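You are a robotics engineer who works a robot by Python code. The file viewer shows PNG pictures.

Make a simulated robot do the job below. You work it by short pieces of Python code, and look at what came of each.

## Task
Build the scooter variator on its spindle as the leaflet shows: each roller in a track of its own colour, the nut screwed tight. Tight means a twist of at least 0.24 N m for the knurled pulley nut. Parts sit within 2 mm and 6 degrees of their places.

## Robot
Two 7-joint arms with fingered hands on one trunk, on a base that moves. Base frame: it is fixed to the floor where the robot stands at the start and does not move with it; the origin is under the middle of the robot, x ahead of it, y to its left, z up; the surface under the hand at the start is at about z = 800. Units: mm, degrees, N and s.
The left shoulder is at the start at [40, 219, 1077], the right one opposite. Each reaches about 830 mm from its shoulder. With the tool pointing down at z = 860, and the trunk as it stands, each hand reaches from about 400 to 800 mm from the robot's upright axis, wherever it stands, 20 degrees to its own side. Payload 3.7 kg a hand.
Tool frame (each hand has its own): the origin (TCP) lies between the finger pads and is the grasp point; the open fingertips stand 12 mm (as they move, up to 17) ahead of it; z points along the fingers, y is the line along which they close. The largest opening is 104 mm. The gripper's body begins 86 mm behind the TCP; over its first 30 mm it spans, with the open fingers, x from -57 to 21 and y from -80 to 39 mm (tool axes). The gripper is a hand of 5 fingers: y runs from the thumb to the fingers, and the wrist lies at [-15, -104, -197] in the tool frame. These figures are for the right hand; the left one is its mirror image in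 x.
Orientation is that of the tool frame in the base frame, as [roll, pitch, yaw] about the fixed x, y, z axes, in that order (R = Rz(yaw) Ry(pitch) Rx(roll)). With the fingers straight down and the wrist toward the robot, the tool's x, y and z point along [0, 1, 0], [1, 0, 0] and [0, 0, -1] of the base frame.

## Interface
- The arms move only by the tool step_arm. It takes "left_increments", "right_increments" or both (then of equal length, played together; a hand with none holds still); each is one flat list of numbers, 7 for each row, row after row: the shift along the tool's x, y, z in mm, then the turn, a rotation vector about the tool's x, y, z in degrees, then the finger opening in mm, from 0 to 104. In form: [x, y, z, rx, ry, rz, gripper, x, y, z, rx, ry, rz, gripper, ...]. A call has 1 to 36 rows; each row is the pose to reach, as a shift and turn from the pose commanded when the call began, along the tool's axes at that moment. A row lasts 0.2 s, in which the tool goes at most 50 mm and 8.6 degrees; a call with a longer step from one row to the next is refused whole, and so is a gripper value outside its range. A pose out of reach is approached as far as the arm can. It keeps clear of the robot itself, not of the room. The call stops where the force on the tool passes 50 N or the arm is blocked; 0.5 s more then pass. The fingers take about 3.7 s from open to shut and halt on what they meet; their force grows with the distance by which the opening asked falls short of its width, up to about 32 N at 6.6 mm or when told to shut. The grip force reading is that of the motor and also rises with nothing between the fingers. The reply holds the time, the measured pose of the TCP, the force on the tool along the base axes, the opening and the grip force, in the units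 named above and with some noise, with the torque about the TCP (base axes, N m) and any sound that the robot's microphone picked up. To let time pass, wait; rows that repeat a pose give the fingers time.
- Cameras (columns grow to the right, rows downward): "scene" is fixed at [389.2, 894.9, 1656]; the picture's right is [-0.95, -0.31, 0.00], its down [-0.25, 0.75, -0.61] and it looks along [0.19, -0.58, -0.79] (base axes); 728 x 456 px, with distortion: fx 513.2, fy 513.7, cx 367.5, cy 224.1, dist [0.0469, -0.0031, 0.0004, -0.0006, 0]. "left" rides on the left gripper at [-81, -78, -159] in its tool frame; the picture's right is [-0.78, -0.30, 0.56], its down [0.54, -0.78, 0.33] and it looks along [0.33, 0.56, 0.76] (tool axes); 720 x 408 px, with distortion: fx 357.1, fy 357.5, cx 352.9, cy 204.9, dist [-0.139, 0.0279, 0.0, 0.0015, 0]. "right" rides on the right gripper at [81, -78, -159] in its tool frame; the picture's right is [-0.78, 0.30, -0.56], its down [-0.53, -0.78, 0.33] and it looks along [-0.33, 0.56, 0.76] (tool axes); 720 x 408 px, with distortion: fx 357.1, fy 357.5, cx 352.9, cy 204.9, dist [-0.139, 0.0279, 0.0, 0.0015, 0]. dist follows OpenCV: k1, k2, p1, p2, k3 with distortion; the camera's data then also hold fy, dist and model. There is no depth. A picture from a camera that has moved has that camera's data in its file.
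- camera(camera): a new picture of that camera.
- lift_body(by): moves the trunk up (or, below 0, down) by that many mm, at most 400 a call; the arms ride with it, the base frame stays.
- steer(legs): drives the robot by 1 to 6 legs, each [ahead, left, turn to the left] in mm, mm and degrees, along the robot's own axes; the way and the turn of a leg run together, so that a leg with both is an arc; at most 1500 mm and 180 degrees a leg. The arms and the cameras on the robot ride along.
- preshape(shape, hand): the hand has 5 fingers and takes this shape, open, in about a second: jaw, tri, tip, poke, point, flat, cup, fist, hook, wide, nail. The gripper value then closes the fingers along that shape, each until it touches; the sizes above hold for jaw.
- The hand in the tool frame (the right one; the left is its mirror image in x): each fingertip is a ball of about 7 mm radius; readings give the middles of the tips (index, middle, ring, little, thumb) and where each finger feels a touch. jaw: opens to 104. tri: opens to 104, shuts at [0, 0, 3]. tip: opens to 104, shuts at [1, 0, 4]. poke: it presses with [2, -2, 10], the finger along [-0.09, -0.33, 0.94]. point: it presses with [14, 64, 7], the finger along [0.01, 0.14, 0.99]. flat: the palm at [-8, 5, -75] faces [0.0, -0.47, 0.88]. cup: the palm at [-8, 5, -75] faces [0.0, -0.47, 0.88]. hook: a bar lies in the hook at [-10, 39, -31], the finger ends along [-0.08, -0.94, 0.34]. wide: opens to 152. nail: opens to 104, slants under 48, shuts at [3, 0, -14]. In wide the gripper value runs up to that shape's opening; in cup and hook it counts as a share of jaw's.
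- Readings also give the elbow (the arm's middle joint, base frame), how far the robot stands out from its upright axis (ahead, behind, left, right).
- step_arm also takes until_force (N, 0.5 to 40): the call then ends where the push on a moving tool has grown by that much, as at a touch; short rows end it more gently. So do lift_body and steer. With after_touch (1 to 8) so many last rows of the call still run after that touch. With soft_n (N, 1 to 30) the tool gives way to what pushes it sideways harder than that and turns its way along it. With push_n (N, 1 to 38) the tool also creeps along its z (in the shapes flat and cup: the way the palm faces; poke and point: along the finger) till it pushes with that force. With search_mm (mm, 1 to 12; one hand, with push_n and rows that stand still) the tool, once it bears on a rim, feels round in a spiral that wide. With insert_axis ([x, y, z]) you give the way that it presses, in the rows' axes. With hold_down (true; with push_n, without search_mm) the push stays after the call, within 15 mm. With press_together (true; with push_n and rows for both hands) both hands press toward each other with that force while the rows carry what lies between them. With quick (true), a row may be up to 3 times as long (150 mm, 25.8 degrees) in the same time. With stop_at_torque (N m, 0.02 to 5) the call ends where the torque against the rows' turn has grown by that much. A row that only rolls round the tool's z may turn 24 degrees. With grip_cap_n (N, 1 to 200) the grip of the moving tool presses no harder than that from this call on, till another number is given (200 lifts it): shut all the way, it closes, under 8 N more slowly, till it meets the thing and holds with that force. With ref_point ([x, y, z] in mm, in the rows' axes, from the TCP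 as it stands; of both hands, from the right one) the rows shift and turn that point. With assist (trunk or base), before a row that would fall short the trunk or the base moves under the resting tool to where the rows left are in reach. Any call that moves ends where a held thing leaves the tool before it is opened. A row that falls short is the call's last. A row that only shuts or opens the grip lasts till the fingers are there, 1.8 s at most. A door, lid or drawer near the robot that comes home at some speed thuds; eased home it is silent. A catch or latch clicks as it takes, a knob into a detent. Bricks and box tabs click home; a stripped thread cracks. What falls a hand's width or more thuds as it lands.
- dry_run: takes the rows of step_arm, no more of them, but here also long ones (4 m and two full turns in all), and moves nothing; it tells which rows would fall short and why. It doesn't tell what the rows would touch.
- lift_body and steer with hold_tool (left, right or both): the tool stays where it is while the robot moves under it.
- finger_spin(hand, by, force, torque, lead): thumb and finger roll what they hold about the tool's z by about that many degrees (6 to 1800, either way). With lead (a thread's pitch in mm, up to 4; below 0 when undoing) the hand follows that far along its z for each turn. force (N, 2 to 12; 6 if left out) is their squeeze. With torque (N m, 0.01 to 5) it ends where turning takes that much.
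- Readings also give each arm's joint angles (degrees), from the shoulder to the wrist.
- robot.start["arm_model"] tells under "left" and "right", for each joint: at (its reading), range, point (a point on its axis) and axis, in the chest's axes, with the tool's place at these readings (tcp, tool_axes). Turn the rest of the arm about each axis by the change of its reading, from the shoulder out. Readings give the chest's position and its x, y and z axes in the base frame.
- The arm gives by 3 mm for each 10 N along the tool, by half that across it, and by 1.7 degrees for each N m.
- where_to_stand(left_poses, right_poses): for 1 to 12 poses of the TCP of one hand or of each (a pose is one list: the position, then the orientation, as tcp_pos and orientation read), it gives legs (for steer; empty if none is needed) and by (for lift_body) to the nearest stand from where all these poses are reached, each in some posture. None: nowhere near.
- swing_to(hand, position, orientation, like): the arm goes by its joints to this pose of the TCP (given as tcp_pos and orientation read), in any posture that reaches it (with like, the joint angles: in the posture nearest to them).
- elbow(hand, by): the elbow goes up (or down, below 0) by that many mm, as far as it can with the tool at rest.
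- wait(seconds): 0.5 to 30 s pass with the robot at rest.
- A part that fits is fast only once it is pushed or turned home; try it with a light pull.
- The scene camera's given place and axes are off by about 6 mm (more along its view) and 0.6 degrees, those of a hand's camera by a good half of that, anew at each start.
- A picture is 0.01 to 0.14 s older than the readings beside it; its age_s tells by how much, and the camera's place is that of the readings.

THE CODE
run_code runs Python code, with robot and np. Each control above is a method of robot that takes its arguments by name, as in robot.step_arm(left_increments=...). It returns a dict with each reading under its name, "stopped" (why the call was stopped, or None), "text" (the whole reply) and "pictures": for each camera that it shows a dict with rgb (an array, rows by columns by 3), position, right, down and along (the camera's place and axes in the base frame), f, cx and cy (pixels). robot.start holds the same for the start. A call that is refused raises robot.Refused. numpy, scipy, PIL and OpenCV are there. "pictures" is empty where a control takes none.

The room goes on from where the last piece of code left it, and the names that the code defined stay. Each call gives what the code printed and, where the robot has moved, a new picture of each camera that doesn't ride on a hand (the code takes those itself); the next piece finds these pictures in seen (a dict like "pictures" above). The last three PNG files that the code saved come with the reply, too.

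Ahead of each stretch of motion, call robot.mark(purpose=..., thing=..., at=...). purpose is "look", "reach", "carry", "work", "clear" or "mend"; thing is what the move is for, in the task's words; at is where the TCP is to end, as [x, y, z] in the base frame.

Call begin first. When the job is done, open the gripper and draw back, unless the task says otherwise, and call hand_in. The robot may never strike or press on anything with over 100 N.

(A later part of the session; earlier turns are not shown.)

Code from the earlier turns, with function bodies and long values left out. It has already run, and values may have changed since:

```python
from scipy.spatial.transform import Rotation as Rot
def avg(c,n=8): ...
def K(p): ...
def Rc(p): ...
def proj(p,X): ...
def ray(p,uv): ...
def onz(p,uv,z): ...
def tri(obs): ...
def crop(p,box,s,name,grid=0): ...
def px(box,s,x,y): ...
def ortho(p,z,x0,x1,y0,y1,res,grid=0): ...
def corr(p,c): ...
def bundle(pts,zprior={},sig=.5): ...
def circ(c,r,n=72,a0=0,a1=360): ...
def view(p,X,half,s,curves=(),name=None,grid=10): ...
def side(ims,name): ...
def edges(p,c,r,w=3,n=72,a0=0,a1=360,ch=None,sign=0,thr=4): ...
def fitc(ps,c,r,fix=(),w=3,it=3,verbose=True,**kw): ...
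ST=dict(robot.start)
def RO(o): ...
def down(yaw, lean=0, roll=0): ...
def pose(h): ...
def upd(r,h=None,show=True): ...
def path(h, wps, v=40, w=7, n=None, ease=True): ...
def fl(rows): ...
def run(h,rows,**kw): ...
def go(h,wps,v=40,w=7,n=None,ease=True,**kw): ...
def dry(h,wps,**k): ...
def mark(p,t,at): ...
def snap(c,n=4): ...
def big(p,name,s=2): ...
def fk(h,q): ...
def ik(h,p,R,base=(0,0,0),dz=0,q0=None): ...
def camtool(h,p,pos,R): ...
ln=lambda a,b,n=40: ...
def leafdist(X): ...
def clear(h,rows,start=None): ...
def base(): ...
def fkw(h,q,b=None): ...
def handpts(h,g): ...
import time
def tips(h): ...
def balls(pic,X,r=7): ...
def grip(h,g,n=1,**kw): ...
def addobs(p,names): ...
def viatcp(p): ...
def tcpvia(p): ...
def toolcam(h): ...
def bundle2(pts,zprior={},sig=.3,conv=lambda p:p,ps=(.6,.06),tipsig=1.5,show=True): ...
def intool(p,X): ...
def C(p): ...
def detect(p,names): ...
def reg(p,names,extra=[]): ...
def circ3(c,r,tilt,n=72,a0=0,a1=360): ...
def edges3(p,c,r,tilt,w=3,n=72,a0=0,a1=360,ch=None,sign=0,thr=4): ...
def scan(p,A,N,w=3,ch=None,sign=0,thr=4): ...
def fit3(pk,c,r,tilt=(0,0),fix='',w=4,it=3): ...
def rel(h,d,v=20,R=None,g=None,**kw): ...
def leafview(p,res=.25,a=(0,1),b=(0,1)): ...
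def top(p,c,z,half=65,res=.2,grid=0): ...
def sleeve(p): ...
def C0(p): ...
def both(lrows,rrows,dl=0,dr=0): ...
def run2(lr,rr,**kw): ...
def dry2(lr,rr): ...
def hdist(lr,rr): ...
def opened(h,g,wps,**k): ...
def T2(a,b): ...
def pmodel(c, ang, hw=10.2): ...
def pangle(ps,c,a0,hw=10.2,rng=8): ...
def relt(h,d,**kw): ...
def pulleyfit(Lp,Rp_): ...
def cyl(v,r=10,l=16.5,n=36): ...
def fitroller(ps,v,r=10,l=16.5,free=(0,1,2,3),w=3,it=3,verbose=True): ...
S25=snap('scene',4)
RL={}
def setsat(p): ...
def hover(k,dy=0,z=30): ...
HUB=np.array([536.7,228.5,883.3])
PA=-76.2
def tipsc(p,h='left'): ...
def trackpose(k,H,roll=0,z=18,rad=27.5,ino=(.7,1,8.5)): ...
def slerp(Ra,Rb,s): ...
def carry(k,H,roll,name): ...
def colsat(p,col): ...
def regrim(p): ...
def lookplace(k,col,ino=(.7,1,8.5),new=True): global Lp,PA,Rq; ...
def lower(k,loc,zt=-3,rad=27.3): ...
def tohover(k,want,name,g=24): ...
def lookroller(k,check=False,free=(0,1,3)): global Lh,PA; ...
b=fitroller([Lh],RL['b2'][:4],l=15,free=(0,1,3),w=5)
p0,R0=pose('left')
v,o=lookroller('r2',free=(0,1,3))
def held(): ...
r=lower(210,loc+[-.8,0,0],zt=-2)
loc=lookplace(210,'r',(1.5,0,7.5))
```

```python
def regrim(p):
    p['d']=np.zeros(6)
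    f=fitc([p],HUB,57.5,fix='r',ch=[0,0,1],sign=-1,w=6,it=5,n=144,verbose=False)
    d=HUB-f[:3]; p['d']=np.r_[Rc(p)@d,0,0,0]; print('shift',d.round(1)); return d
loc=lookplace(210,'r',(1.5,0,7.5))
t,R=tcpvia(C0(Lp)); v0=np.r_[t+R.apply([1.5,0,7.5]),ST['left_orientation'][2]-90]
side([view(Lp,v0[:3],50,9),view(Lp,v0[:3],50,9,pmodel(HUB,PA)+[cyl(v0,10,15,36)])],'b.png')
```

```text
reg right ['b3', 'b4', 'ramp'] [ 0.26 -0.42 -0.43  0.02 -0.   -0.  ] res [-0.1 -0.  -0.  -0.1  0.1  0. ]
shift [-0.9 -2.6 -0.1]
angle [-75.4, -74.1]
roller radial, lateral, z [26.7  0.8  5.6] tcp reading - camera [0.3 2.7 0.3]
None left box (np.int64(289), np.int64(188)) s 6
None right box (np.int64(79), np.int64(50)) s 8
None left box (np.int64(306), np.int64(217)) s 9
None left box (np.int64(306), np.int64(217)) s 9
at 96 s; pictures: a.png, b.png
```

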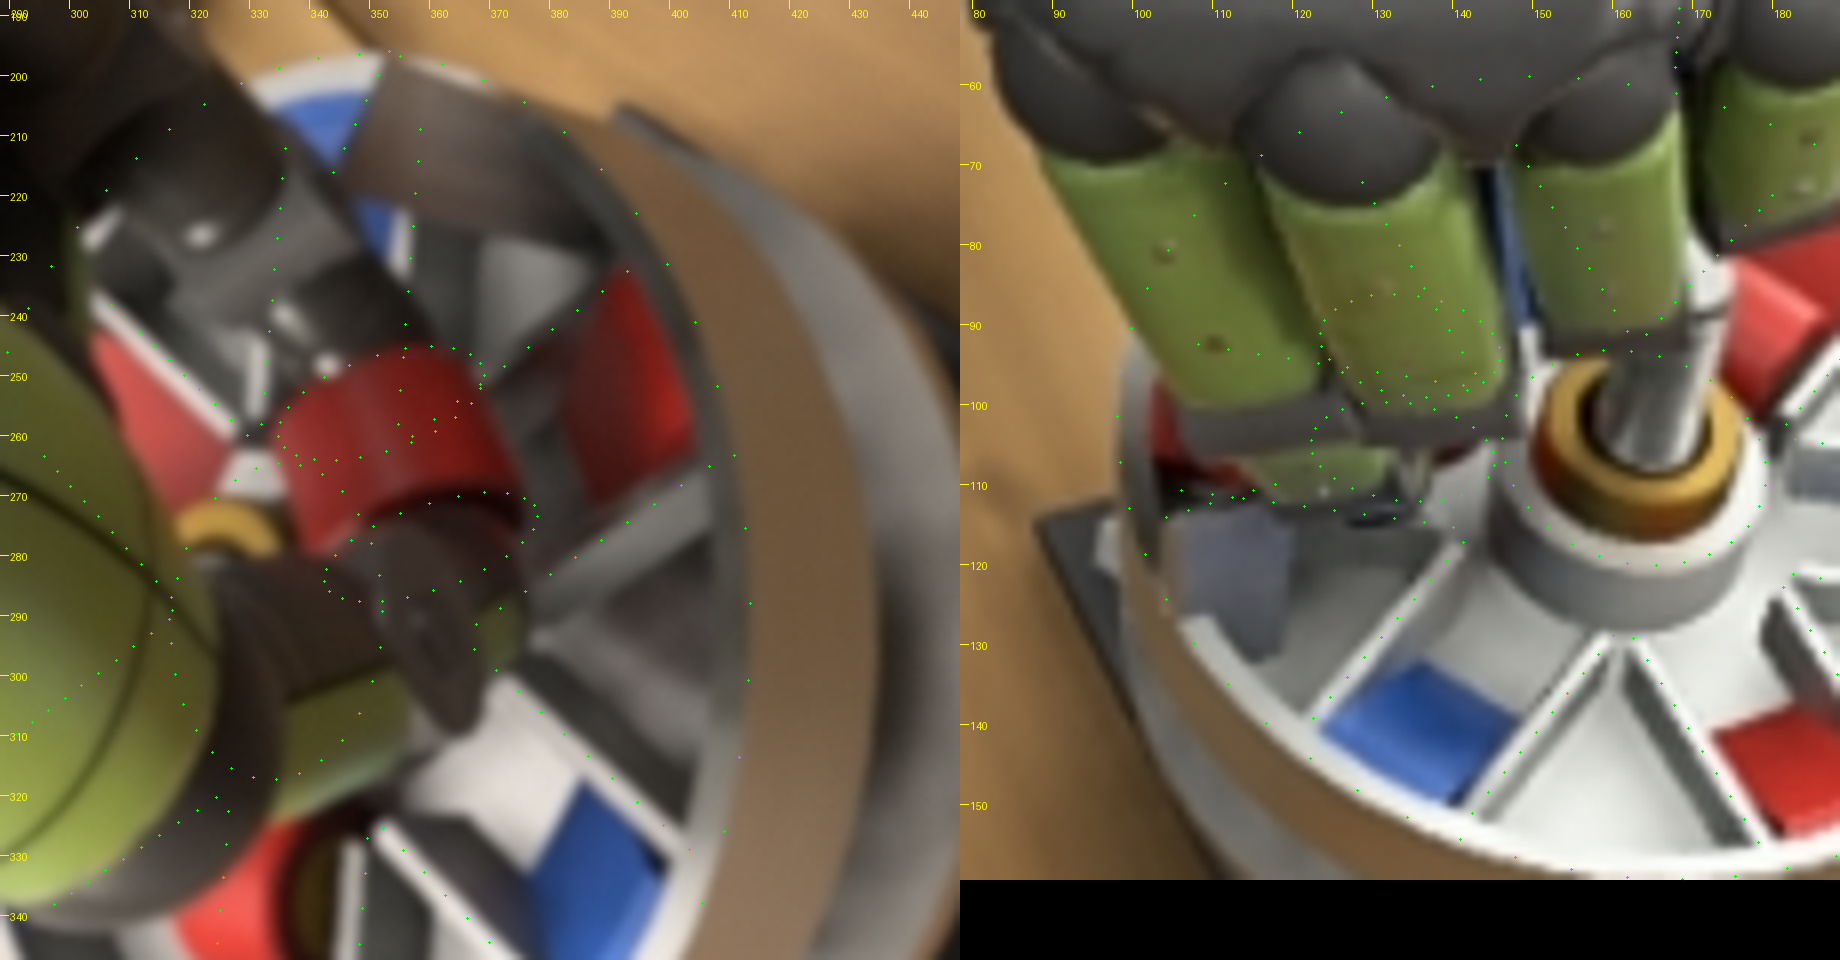

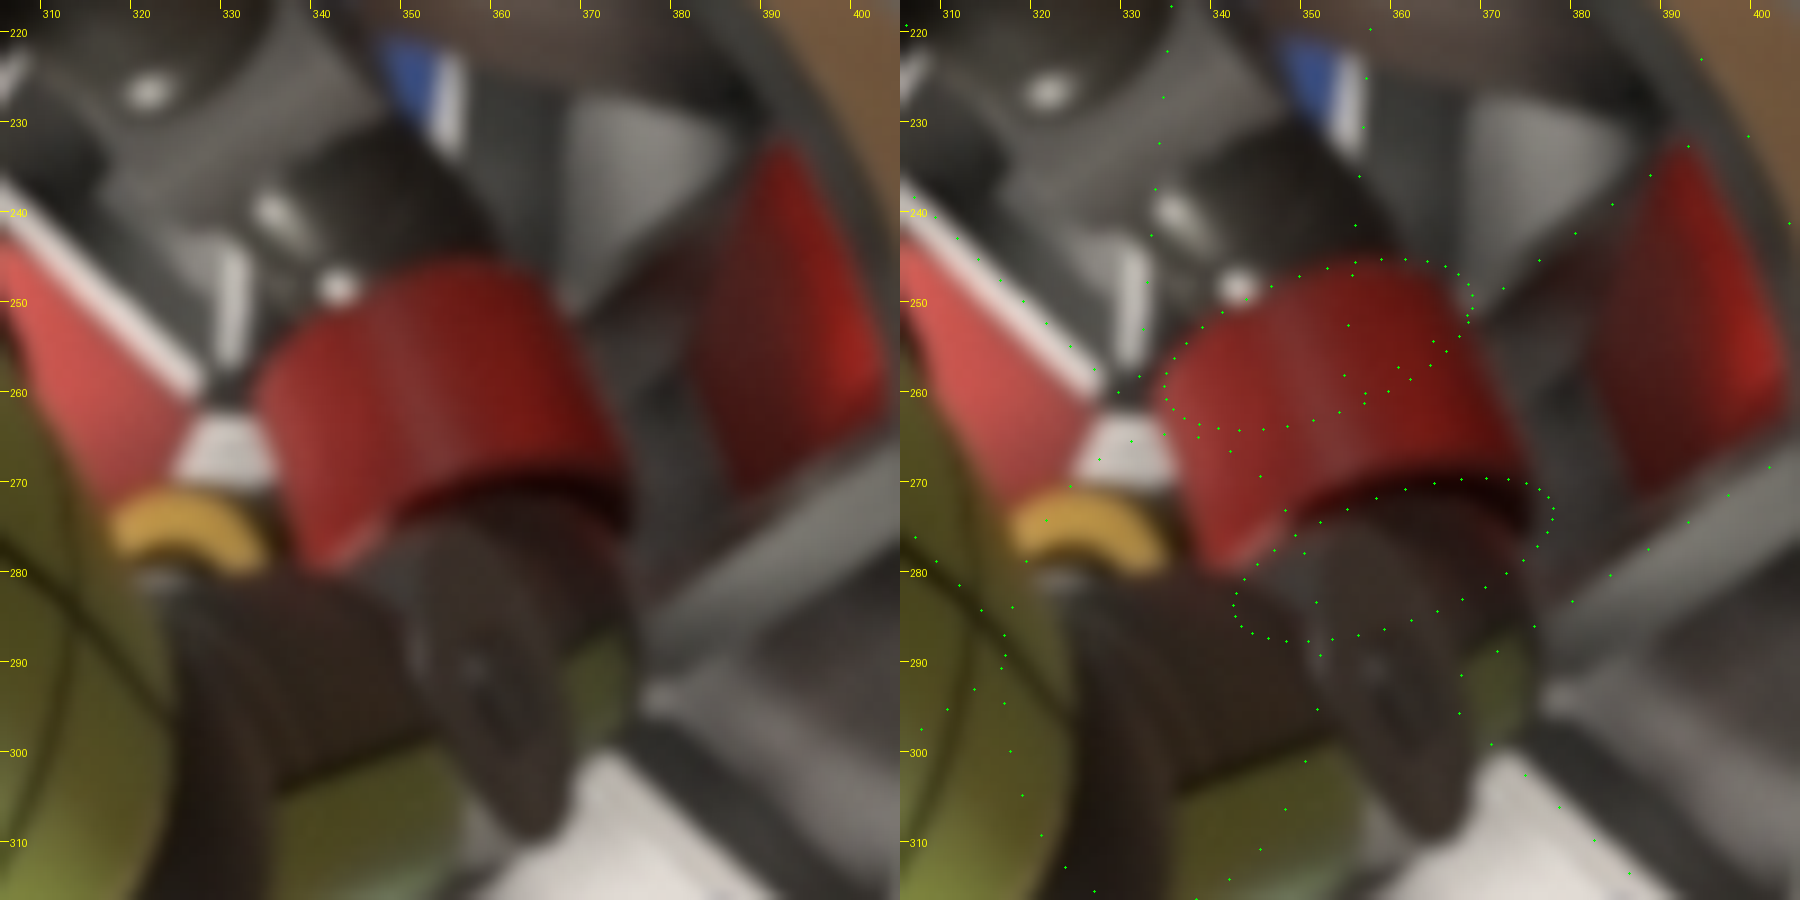

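```python
p0,R0=pose('left'); Rz=Rot.from_euler('z',PA+210,degrees=True); d=Rz.apply([-.3,-1.2,0])
Rn=down(PA+30,0,9)
r=go('left',[(p0+d+[0,0,-.5],Rn,None),(p0+d+[0,0,-7.5],None,None)],v=2.5,w=3,ease=False,until_force=4)
loc=lookplace(210,'r',(1.5,0,7.5))
```

```text
left pos [517.3, 251.7, 892.8] ori [180.0, -8.9, -44.6] F [2.5, -2.3, 2.5] T [0.01, 0.05, 0.03] w 11.4 g 6.9
  t 97.5 stopped stopped in row 4 (left hand): the force on the tool changed by as much as was asked; the commanded pose now lies on the row's line, as far along as the tool got {'left_touch': [[-0.5, 6.6, 3.6], None, None, None, [0.1, -7.9, 2.6]], "left joints allow a turn about the tool's z of": [70.0, -70.0], 'stopped in row 4 (left hand)': "the force on the tool changed by as much as was asked; the commanded pose now lies on the row's line, as far along as the tool got"}
reg right ['b3', 'b4', 'ramp'] [ 0.24 -0.44 -0.49  0.03 -0.   -0.  ] res [-0.1  0.  -0.  -0.1  0.2  0. ]
shift [-0.4 -2.2 -0.9]
angle [-75.9, -74.3]
roller radial, lateral, z [26.7 -0.1  1.4] tcp reading - camera [1.3 2.5 0.9]
None left box (np.int64(288), np.int64(189)) s 6
None right box (np.int64(78), np.int64(52)) s 8
at 98 s; pictures: scene, a.png
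```

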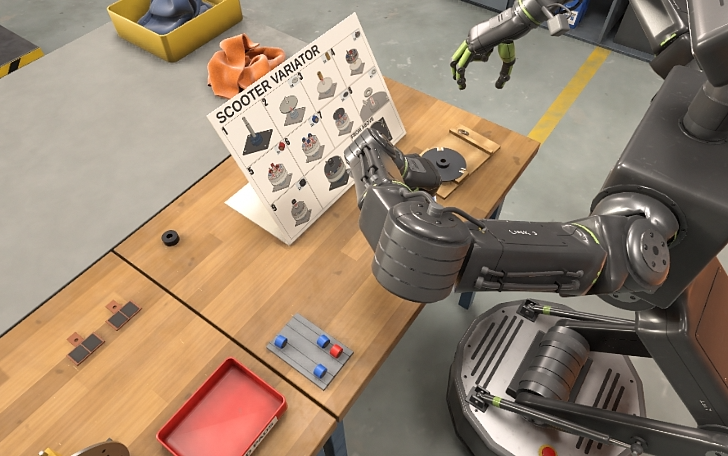

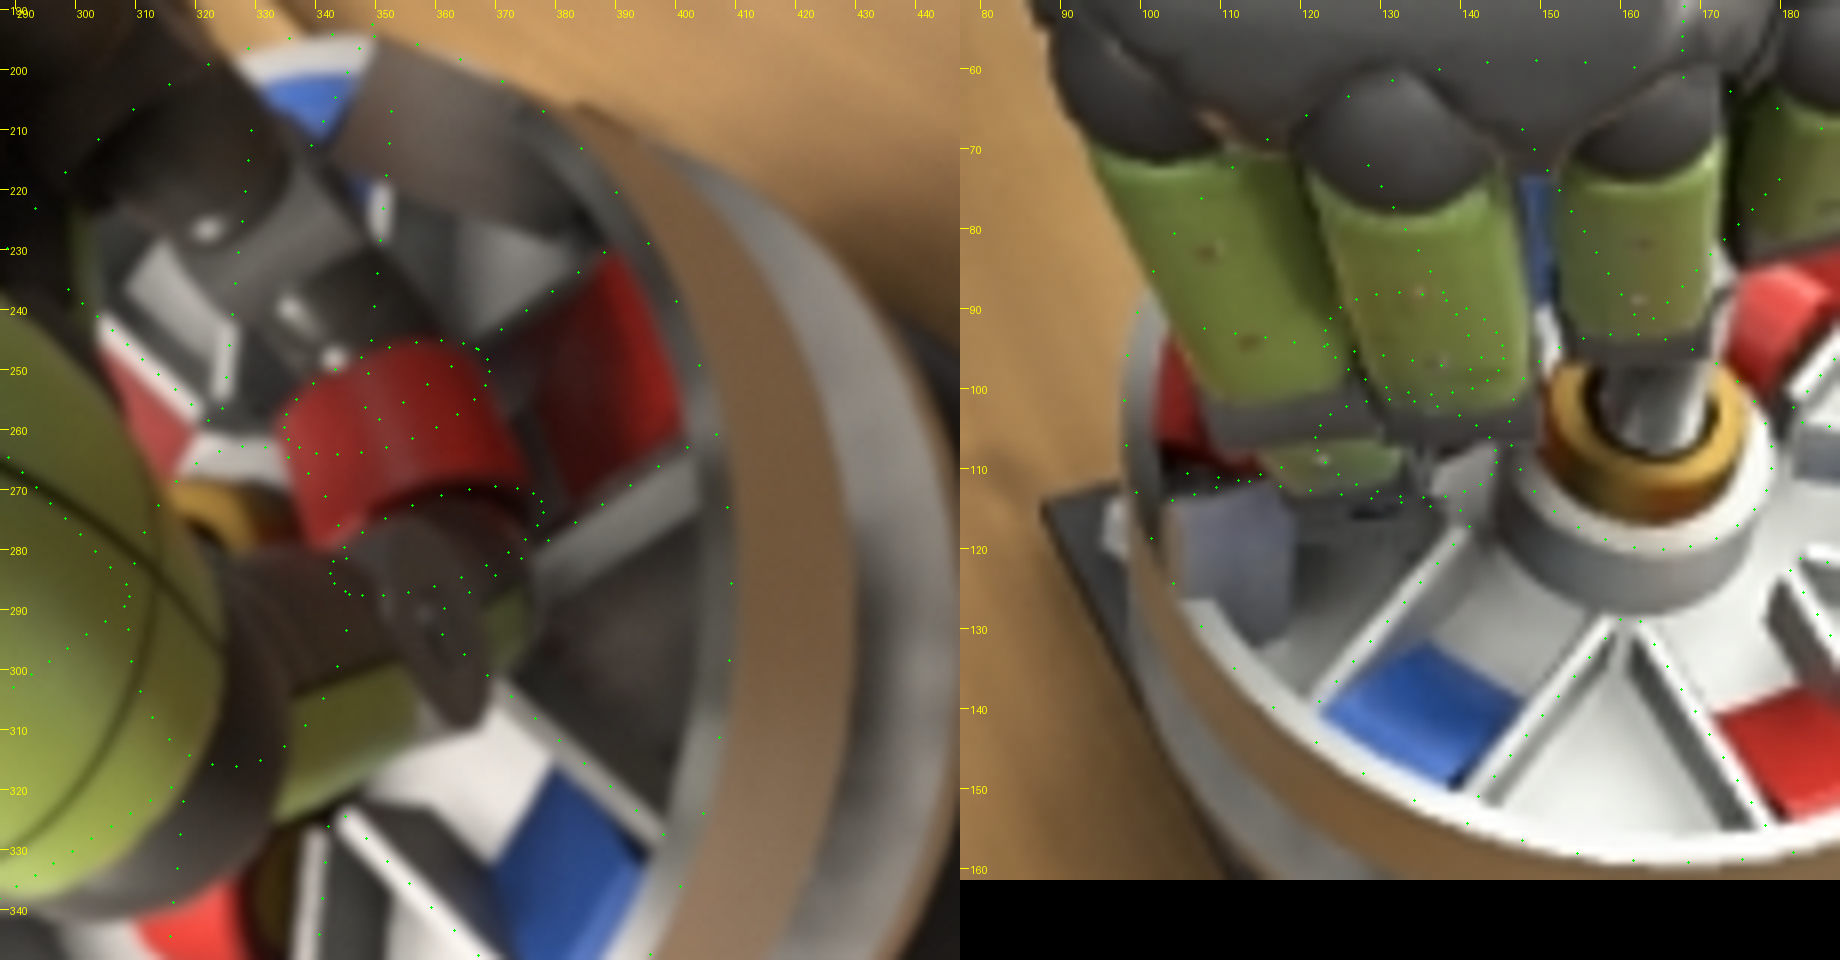

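```python
v,o=tohover('r1',[.3,3.3,8.5],'red roller')
```

```text
left pos [516.4, 252.4, 894.0] ori [-179.9, -8.9, -44.6] F [0.6, 0.4, 0.4] T [-0.03, 0.0, -0.04] w 19.7 g 0.0
  t 99.6 stopped None {'left_mean force': [1.99, -0.65, 0.63], 'right_mean force': [0.14, -0.27, 0.0], "left joints allow a turn about the tool's z of": [70.0, -70.0]}
21 every row is in reach
left pos [565.2, 547.6, 847.6] ori [180.0, 0.0, 73.1] F [-0.2, 0.3, 0.3] T [-0.02, 0.04, 0.01] w 23.2 g 0.1
  t 104.3 stopped None {"left joints allow a turn about the tool's z of": [190.0, -80.0]}
[-20.7, 52.2, 43.2, 122.8, 63.2, -84.3, 3.9]
roller [569.3 549.3 814.  -11.5  10.   15. ] [55] 0.61
in tool [ 2.7  4.5 33.7] yaw diff 5.4
None left box (np.int64(286), np.int64(179)) s 5
reg right ['b3', 'b4', 'ramp'] [-0.18 -0.06 -0.19  0.   -0.02 -0.01] res [-0.  -0.  -0.1  0.1  0.1 -0. ]
pulley angle [-78.5]
None right box (np.int64(89), np.int64(32)) s 6
at 104 s; pictures: scene, a.png
```

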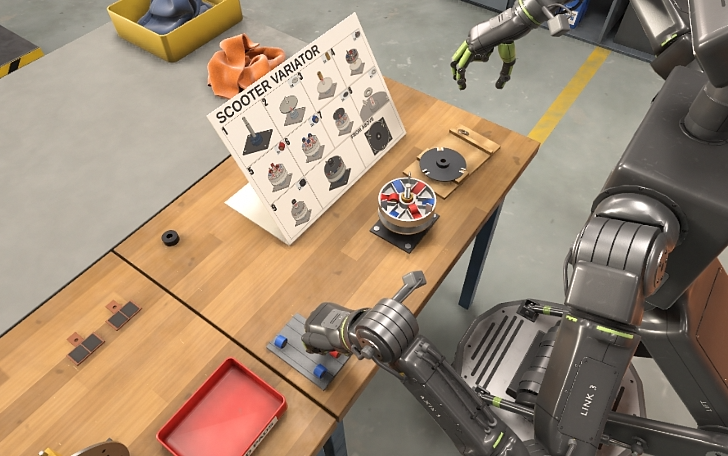

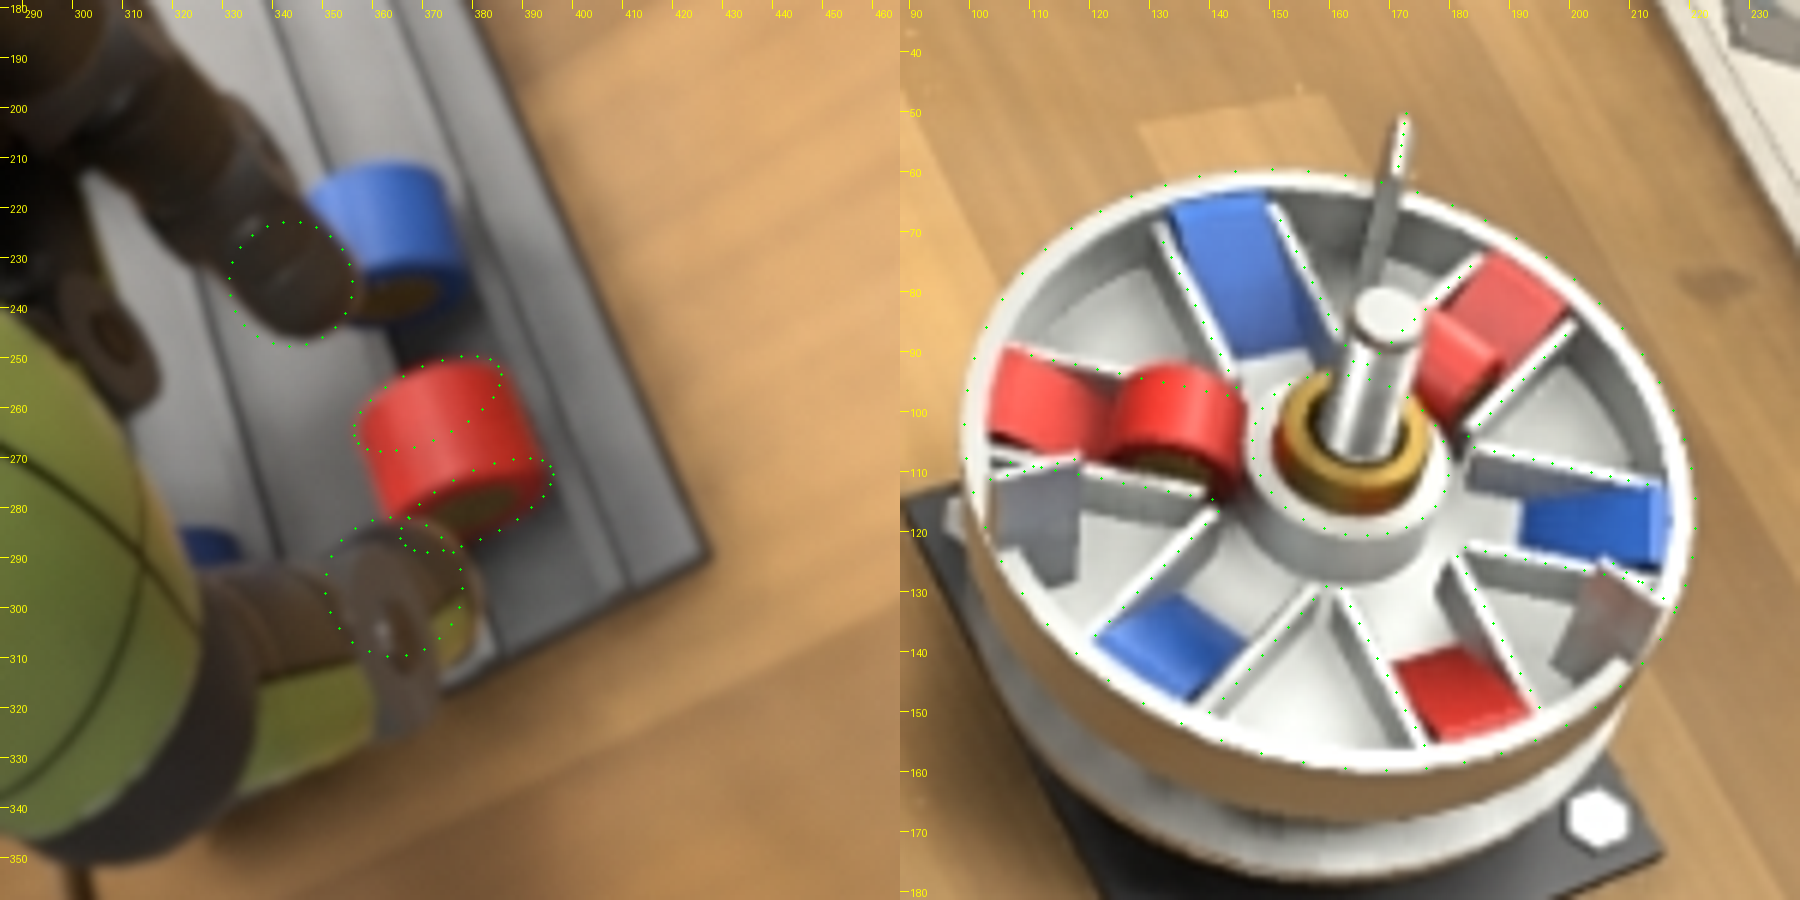

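```python
colsat(Lh,'r'); v=fitroller([Lh],np.r_[v[:3],-16.7],l=15,free=(0,1),w=3); o=intool(Lh,v[:3]); print(o)
p0,R0=pose('left')
go('left',[(p0+R0.apply(o-[.3,3.2,22]),None,None),(p0+R0.apply(o-[.3,3.4,14]),None,None),(p0+R0.apply(o-[.3,7,8.5]),None,None)],v=6)
v,o=lookroller('r1',free=(0,1,3))
```

```text
roller [569.2 549.1 814.  -16.7  10.   15. ] [52] 0.54
[ 2.42763057  4.50416426 33.70841991]
left pos [566.0, 551.6, 823.3] ori [180.0, 0.0, 73.0] F [0.3, -0.8, 0.1] T [-0.02, 0.0, 0.05] w 23.2 g 0.1
  t 105.9 stopped None {"left joints allow a turn about the tool's z of": [190.0, -70.0]}
roller [571.5 548.9 814.  -17.2  10.   15. ] [60] 0.6
in tool [-0.4  5.3  8.3] yaw diff -0.2
None left box (np.int64(267), np.int64(167)) s 5
at 106 s; pictures: scene, a.png
```

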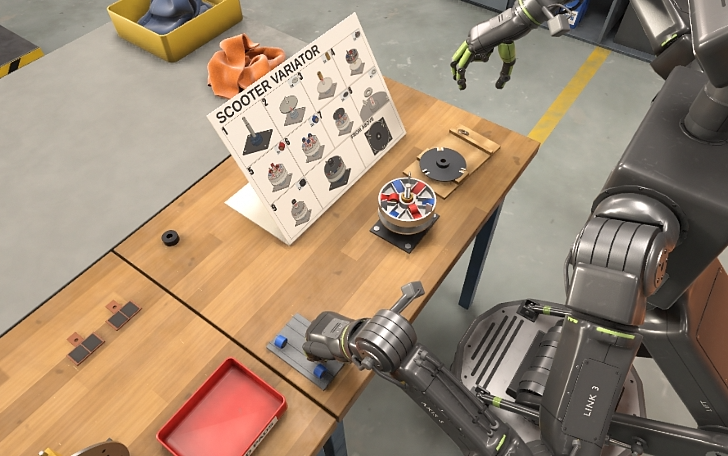

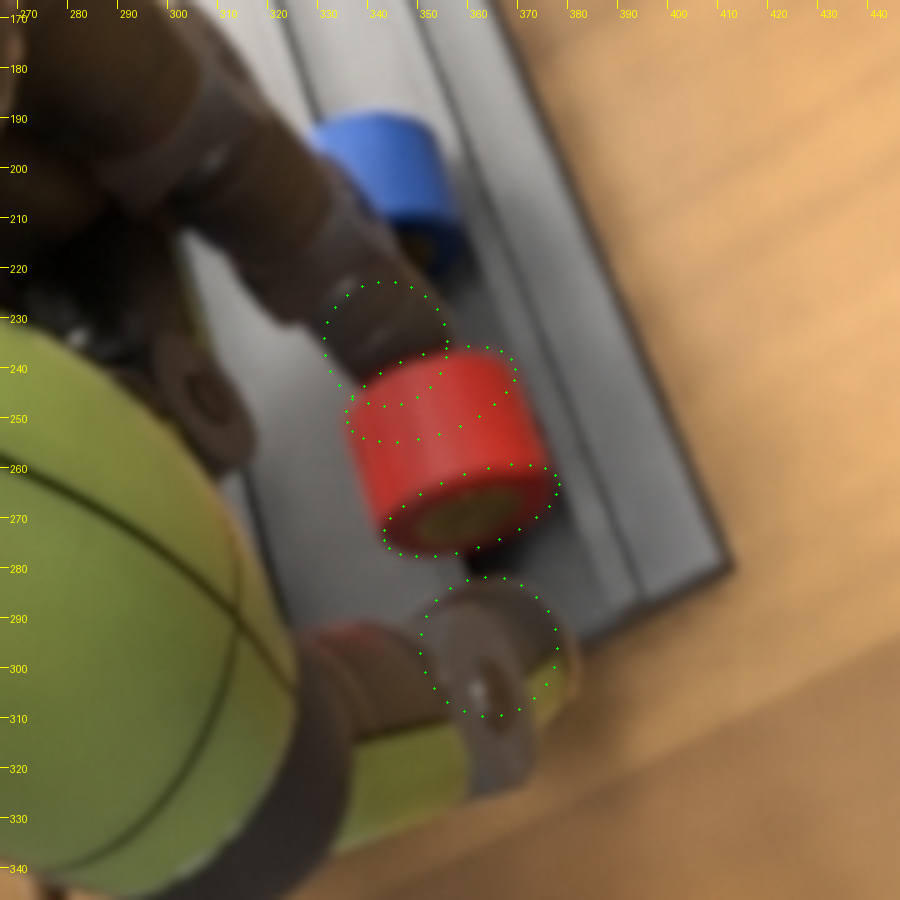

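```python
def inhand(col,z=8.3):
    # roller centre in the tool frame, from the left picture
    t,R=tcpvia(C0(Lp)); q=dict(Lp); q.update({k:toolcam('left')[k] for k in ('position','right','down','along')}); q['d']=np.zeros(6); colsat(q,col)
    v=fitroller([q],[0,.5,z,90],l=15.2,free=(0,1),w=4); return v[:3]
grip('left',0,1,grip_cap_n=8); assert held()
r=carry(-30,60,6,'red roller')
if not r['stopped']:
    loc=lookplace(-30,'r',(0,.5,8.3)); print(inhand('r'))
```

```text
left pos [566.2, 551.6, 823.4] ori [180.0, 0.0, 73.1] F [-0.2, 0.6, 0.6] T [0.02, -0.03, 0.0] w 10.3 g 7.6
  t 107.2 stopped None {'left_mean force': [0.15, 0.06, 0.26], 'left_touch': [[-0.9, 6.9, 4.2], None, None, None, [-0.1, -8.8, 2.5]], 'right_mean force': [-0.06, 0.03, -0.03], "left joints allow a turn about the tool's z of": [190.0, -70.0]}
13 every row is in reach
left pos [527.8, 197.9, 909.4] ori [179.8, -5.8, 71.9] F [0.6, 1.0, 0.5] T [-0.01, -0.01, 0.03] w 10.5 g 8.0
  t 110.4 stopped None {'left_touch': [[-0.4, 6.7, 3.0], None, None, None, [-0.9, -8.2, 3.3]], "left joints allow a turn about the tool's z of": [120.0, 0.0]}
[-56.6, 146.6, 61.6, 131.6, 66.7, -73.5, 98.1]
reg right ['b4', 'ramp'] [-0.31  0.31 -0.45 -0.   -0.04 -0.05] res [-0.4  0.1  0.3 -0. ]
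shift [-0.6  0.4  0.9]
angle [-77.7, -78.4]
roller radial, lateral, z [31.7  2.3 17.9] tcp reading - camera [-0.5  0.9 -0.1]
None left box (np.int64(290), np.int64(188)) s 6
None right box (np.int64(126), np.int64(74)) s 8
roller [-0.8  0.4  8.3 90.  10.  15.2] [45] 0.42
[-0.76434262  0.43147962  8.3       ]
at 110 s; pictures: scene, a.png
```

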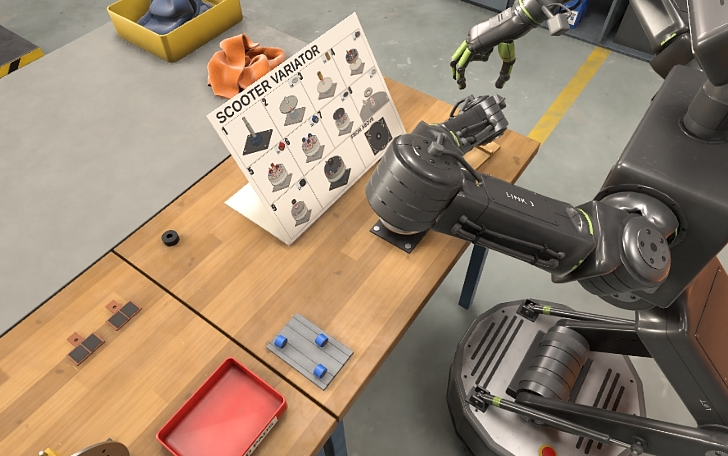

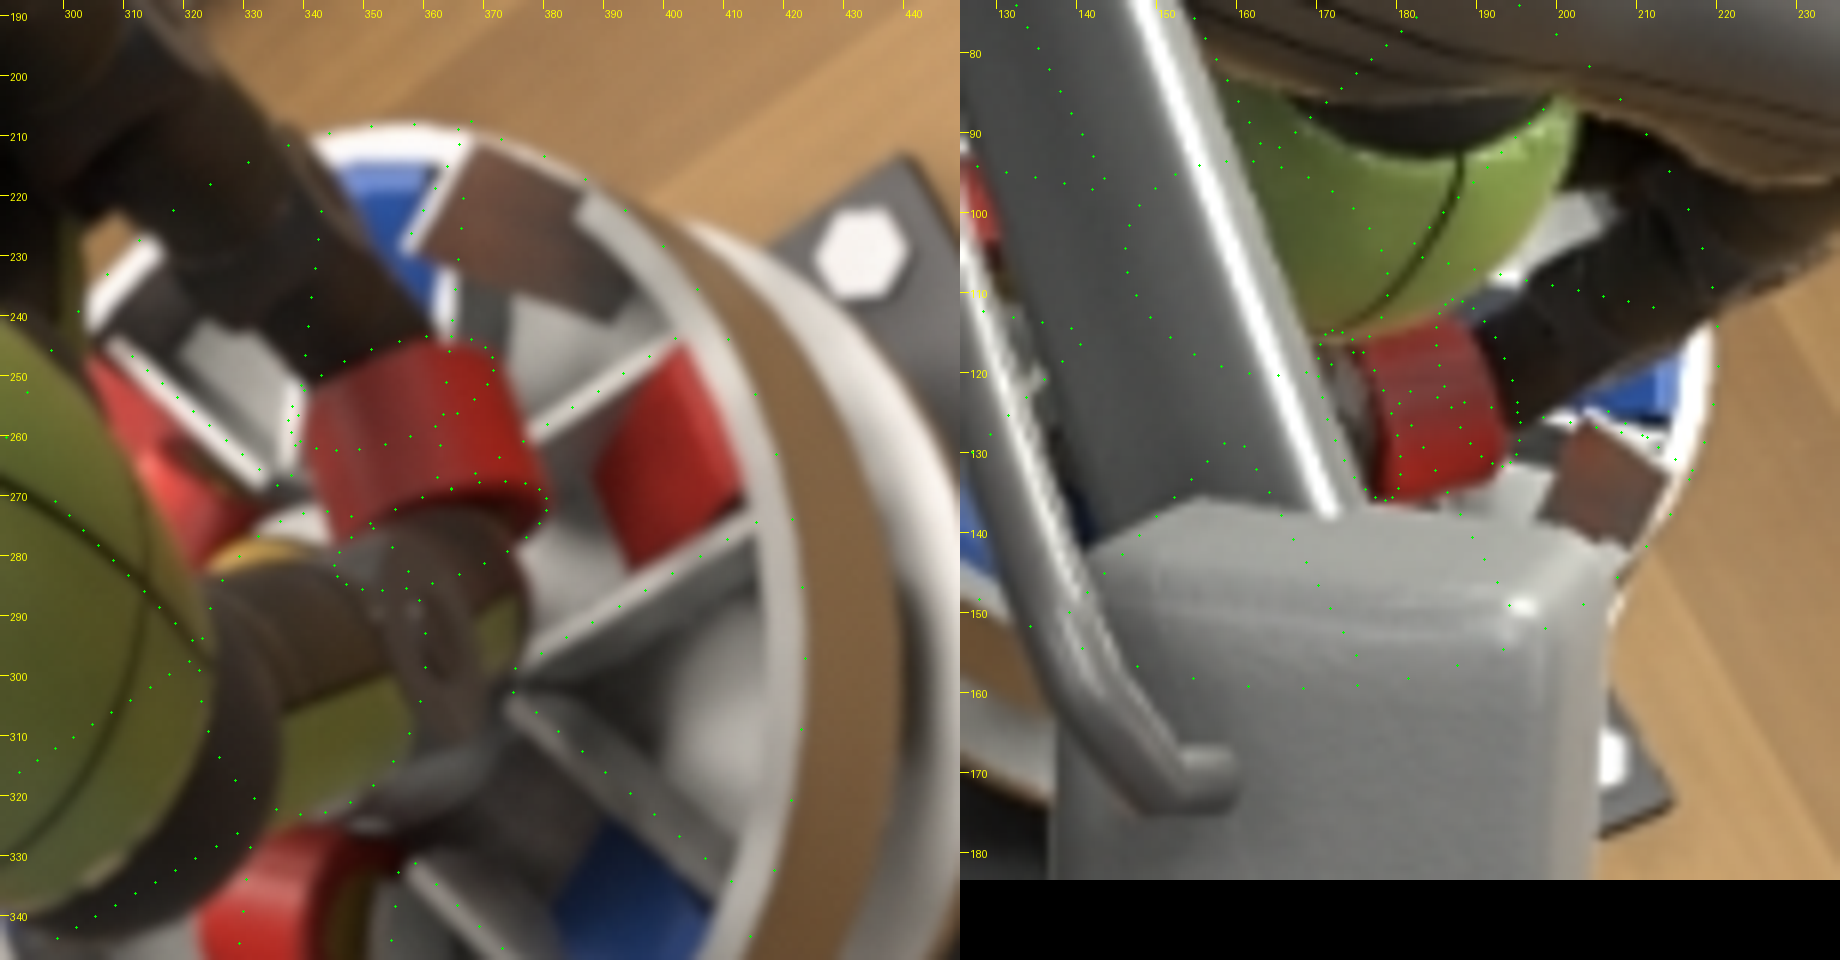

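```python
def approach(k,loc,zt=8,rad=27.2):
    d=Rot.from_euler('z',PA+k,degrees=True).apply([rad-loc[0],-loc[1],zt-loc[2]]); return rel('left',d,n=2)
approach(-30,loc+[.6,-.6,0])
loc=lookplace(-30,'r',(-.7,0,8.3))
if abs(loc[1])<2 and abs(loc[0]-27)<2.5:
    r=lower(-30,loc,zt=-2,rad=27)
    loc=lookplace(-30,'r',(-.7,0,8.3))
```

```text
left pos [526.0, 205.0, 898.5] ori [179.8, -5.9, 71.7] F [0.2, -0.1, 0.2] T [-0.01, 0.01, -0.02] w 10.4 g 7.7
  t 111.5 stopped None {'left_touch': [[-0.7, 6.7, 3.6], None, None, None, [-1.0, -7.9, 2.6]], "left joints allow a turn about the tool's z of": [120.0, -10.0]}
reg right ['b4', 'ramp'] [-0.32  0.4  -0.31 -0.01 -0.02 -0.02] res [-0.1  0.   0.1  0. ]
shift [0.7 0.1 0. ]
angle [-78.2, -77.2]
roller radial, lateral, z [27.3 -1.8  7. ] tcp reading - camera [-0.7  2.1 -0.2]
None left box (np.int64(291), np.int64(188)) s 6
None right box (np.int64(118), np.int64(76)) s 8
left pos [526.6, 205.7, 890.1] ori [179.7, -5.9, 71.7] F [1.2, -0.4, 0.0] T [-0.05, -0.02, -0.03] w 10.6 g 8.0
  t 113.1 stopped None {'left_touch': [[-1.3, 7.1, 3.4], None, None, None, [-0.8, -8.0, 2.4]], "left joints allow a turn about the tool's z of": [120.0, -10.0]}
reg right ['b4', 'ramp'] [-0.35  0.39 -0.31 -0.01 -0.03 -0.01] res [-0.1 -0.   0.1  0. ]
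shift [0.3 0.2 0.8]
angle [-83.2, -83.2]
roller radial, lateral, z [25.7  1.  -1.9] tcp reading - camera [-0.8  1.3  0.3]
None left box (np.int64(291), np.int64(188)) s 6
None right box (np.int64(116), np.int64(79)) s 8
at 113 s; pictures: scene, a.png
```

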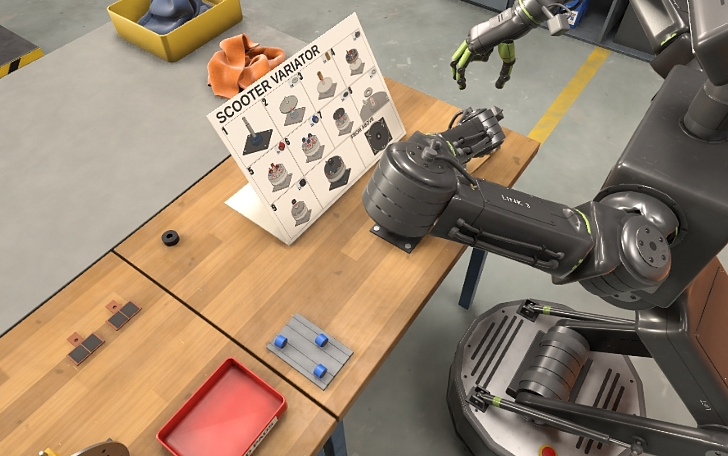

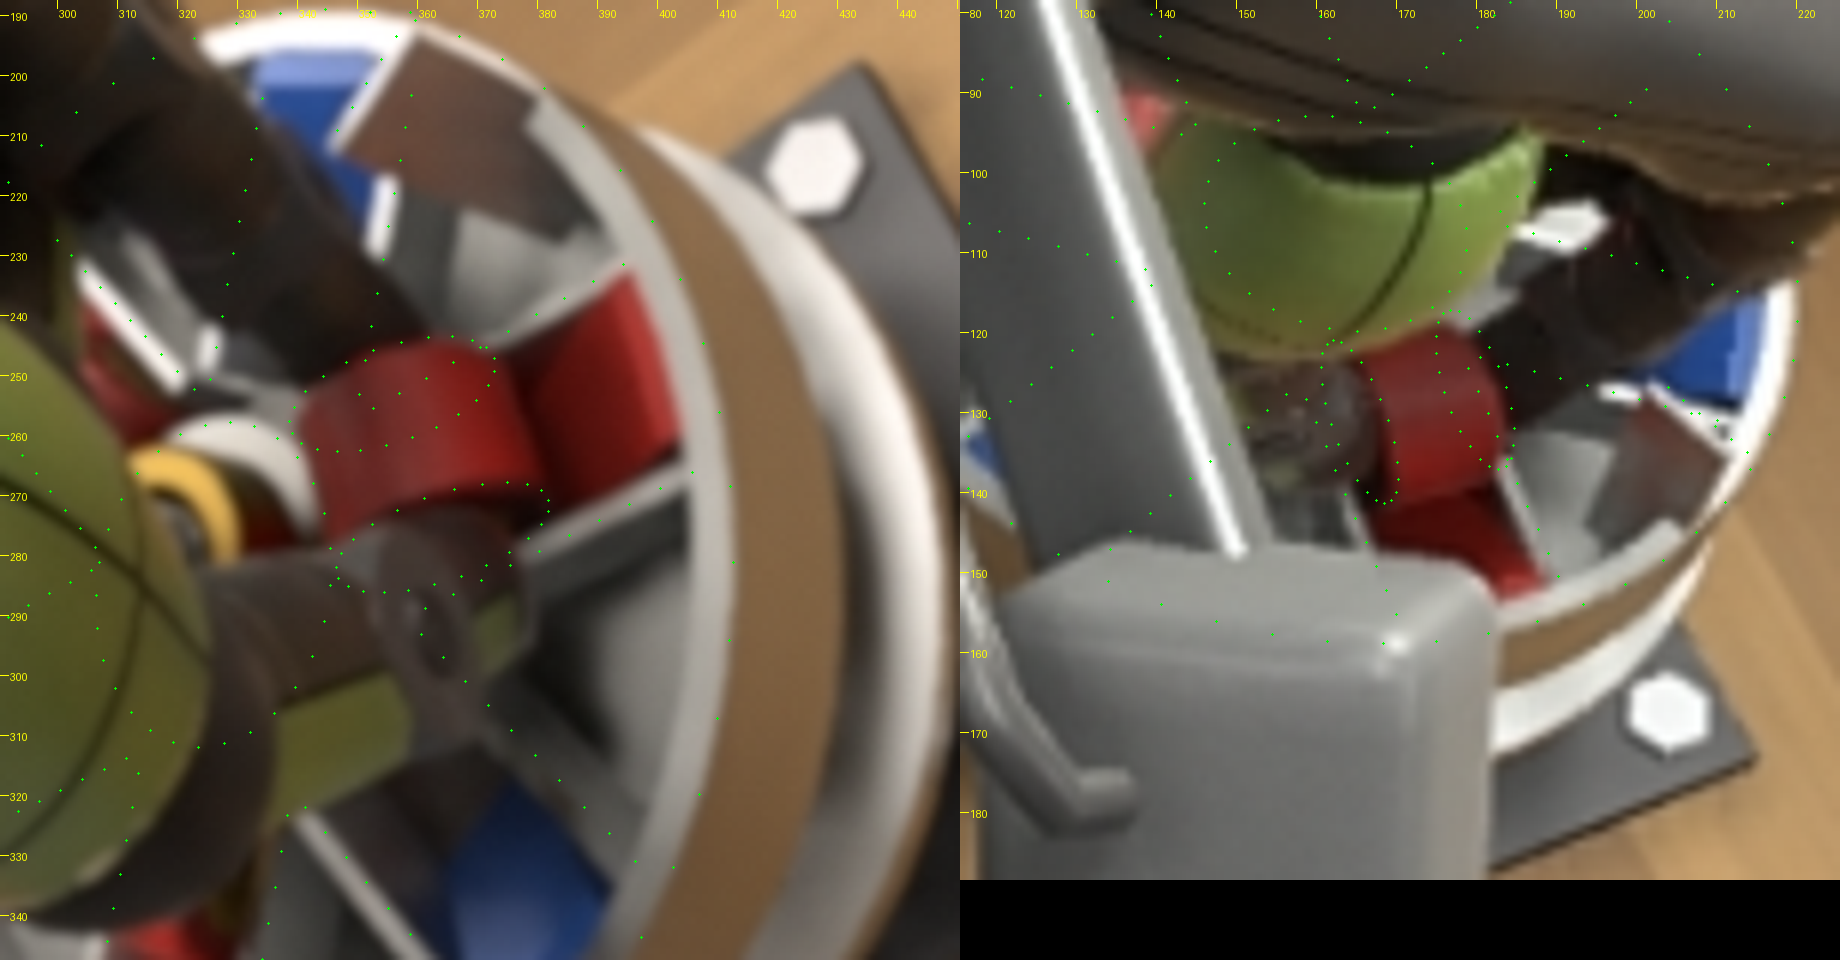

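```python
Sn=snap('scene',4); setsat(Sn); setsat(S25)
for k,uv in (('b1',(320.5,340)),('b2',(280,341.5)),('b3',(319.5,370.5))):
    old=fitroller([S25],RL[k][:4],l=13.5,free=(0,1,3),verbose=False)
    new=fitroller([Sn],np.r_[onz(C(Sn),[uv],RL[k][2]),RL[k][3]],l=13.5,free=(0,1,3),it=5,verbose=False); print(k,old.round(1),new.round(1))
    RL[k]=RL[k][:4]+(new-old)[:4]
def lookroller(k,check=False,free=(0,1,3)):
    global Lh,PA
    Lh=snap('left',2); colsat(Lh,k[0]); v=fitroller([Lh],RL[k][:4],l=15,free=free,w=5); o=intool(Lh,v[:3]); print('in tool',o.round(1),'yaw diff',round(v[3]+90-ST['left_orientation'][2],1))
    ims=[view(Lh,v[:3],60,7,[cyl(v[:4],10,15,24)]+balls(Lh,tipsc(Lh)[[0,4]]))]
    if check:
        q=snap('right',2); reg(q,['b3','b4','ramp']); an=pangle([q],HUB,PA); print('pulley angle',an); PA=an[0]+.3; ims.append(view(q,HUB,75,6,pmodel(HUB,PA)))
    side(ims,'a.png'); return v,o
def tohover(k,want,name,prev,g=26,go_=21):
    v=RL[k]; Rg=down(v[3]+90); A=v[:3]-Rg.apply(want)+[0,0,28]
    mark('clear',prev,pose('left')[0]+[0,0,50]); grip('left',go_)
    p0,R0=pose('left')
    wps=[(p0+[0,1,50],None,None),(.5*(p0+A)*[1,1,0]+[0,0,942],slerp(R0,Rg,.5),g),(A+[-4,-22,34],Rg,None),(A,Rg,None)]
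    rows=path('left',wps,v=40); t=robot.dry_run(left_increments=fl(rows))['text']; print(len(rows),t.split('\n')[0])
    assert t.startswith('every') and ST['left_width']>16
    mark('reach',name,A-[0,0,28]); run('left',rows); time.sleep(.3); print(ST['left_joint angles'])
    return lookroller(k,True)
v,o=tohover('b3',[0,0,8.5],'blue roller','red roller')
```

```text
b1 [599.1 537.6 814.  -19.1  10.   13.5] [602.2 536.2 814.  -21.3  10.   13.5]
b2 [659.  565.3 815.    1.7  10.   13.5] [668.5 561.6 815.   -8.5  10.   13.5]
b3 [583.7 589.3 814.  -16.8  10.   13.5] [583.5 589.  814.  -17.8  10.   13.5]
left pos [527.0, 205.5, 890.4] ori [179.7, -5.9, 71.8] F [0.2, -0.7, 0.5] T [0.02, -0.02, 0.03] w 21.6 g 0.1
  t 114.4 stopped None {'left_mean force': [0.14, -0.45, 0.25], 'left_touch': [[0.0, 17.6, 11.7], None, None, None, None], 'right_mean force': [0.37, 0.14, -0.04], "left joints allow a turn about the tool's z of": [120.0, -10.0]}
14 every row is in reach
left pos [580.0, 588.6, 850.5] ori [-179.7, 0.1, 71.6] F [0.2, -0.2, 0.3] T [0.01, -0.01, 0.02] w 26.4 g 0.0
  t 118.3 stopped None {"left joints allow a turn about the tool's z of": [170.0, -160.0]}
[-40.8, 63.2, 53.5, 113.9, 75.2, -69.4, -0.3]
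roller [584.5 590.6 814.  -14.1  10.   15. ] [53] 0.39
in tool [ 3.4  2.1 35.8] yaw diff 4.3
None left box (np.int64(318), np.int64(214)) s 7
reg right ['b3', 'b4', 'ramp'] [-0.46 -0.51 -0.25  0.02 -0.03  0.  ] res [-0.1 -0.  -0.   0.   0.  -0. ]
pulley angle [-83.8]
None right box (np.int64(89), np.int64(32)) s 6
at 118 s; pictures: scene, a.png
```

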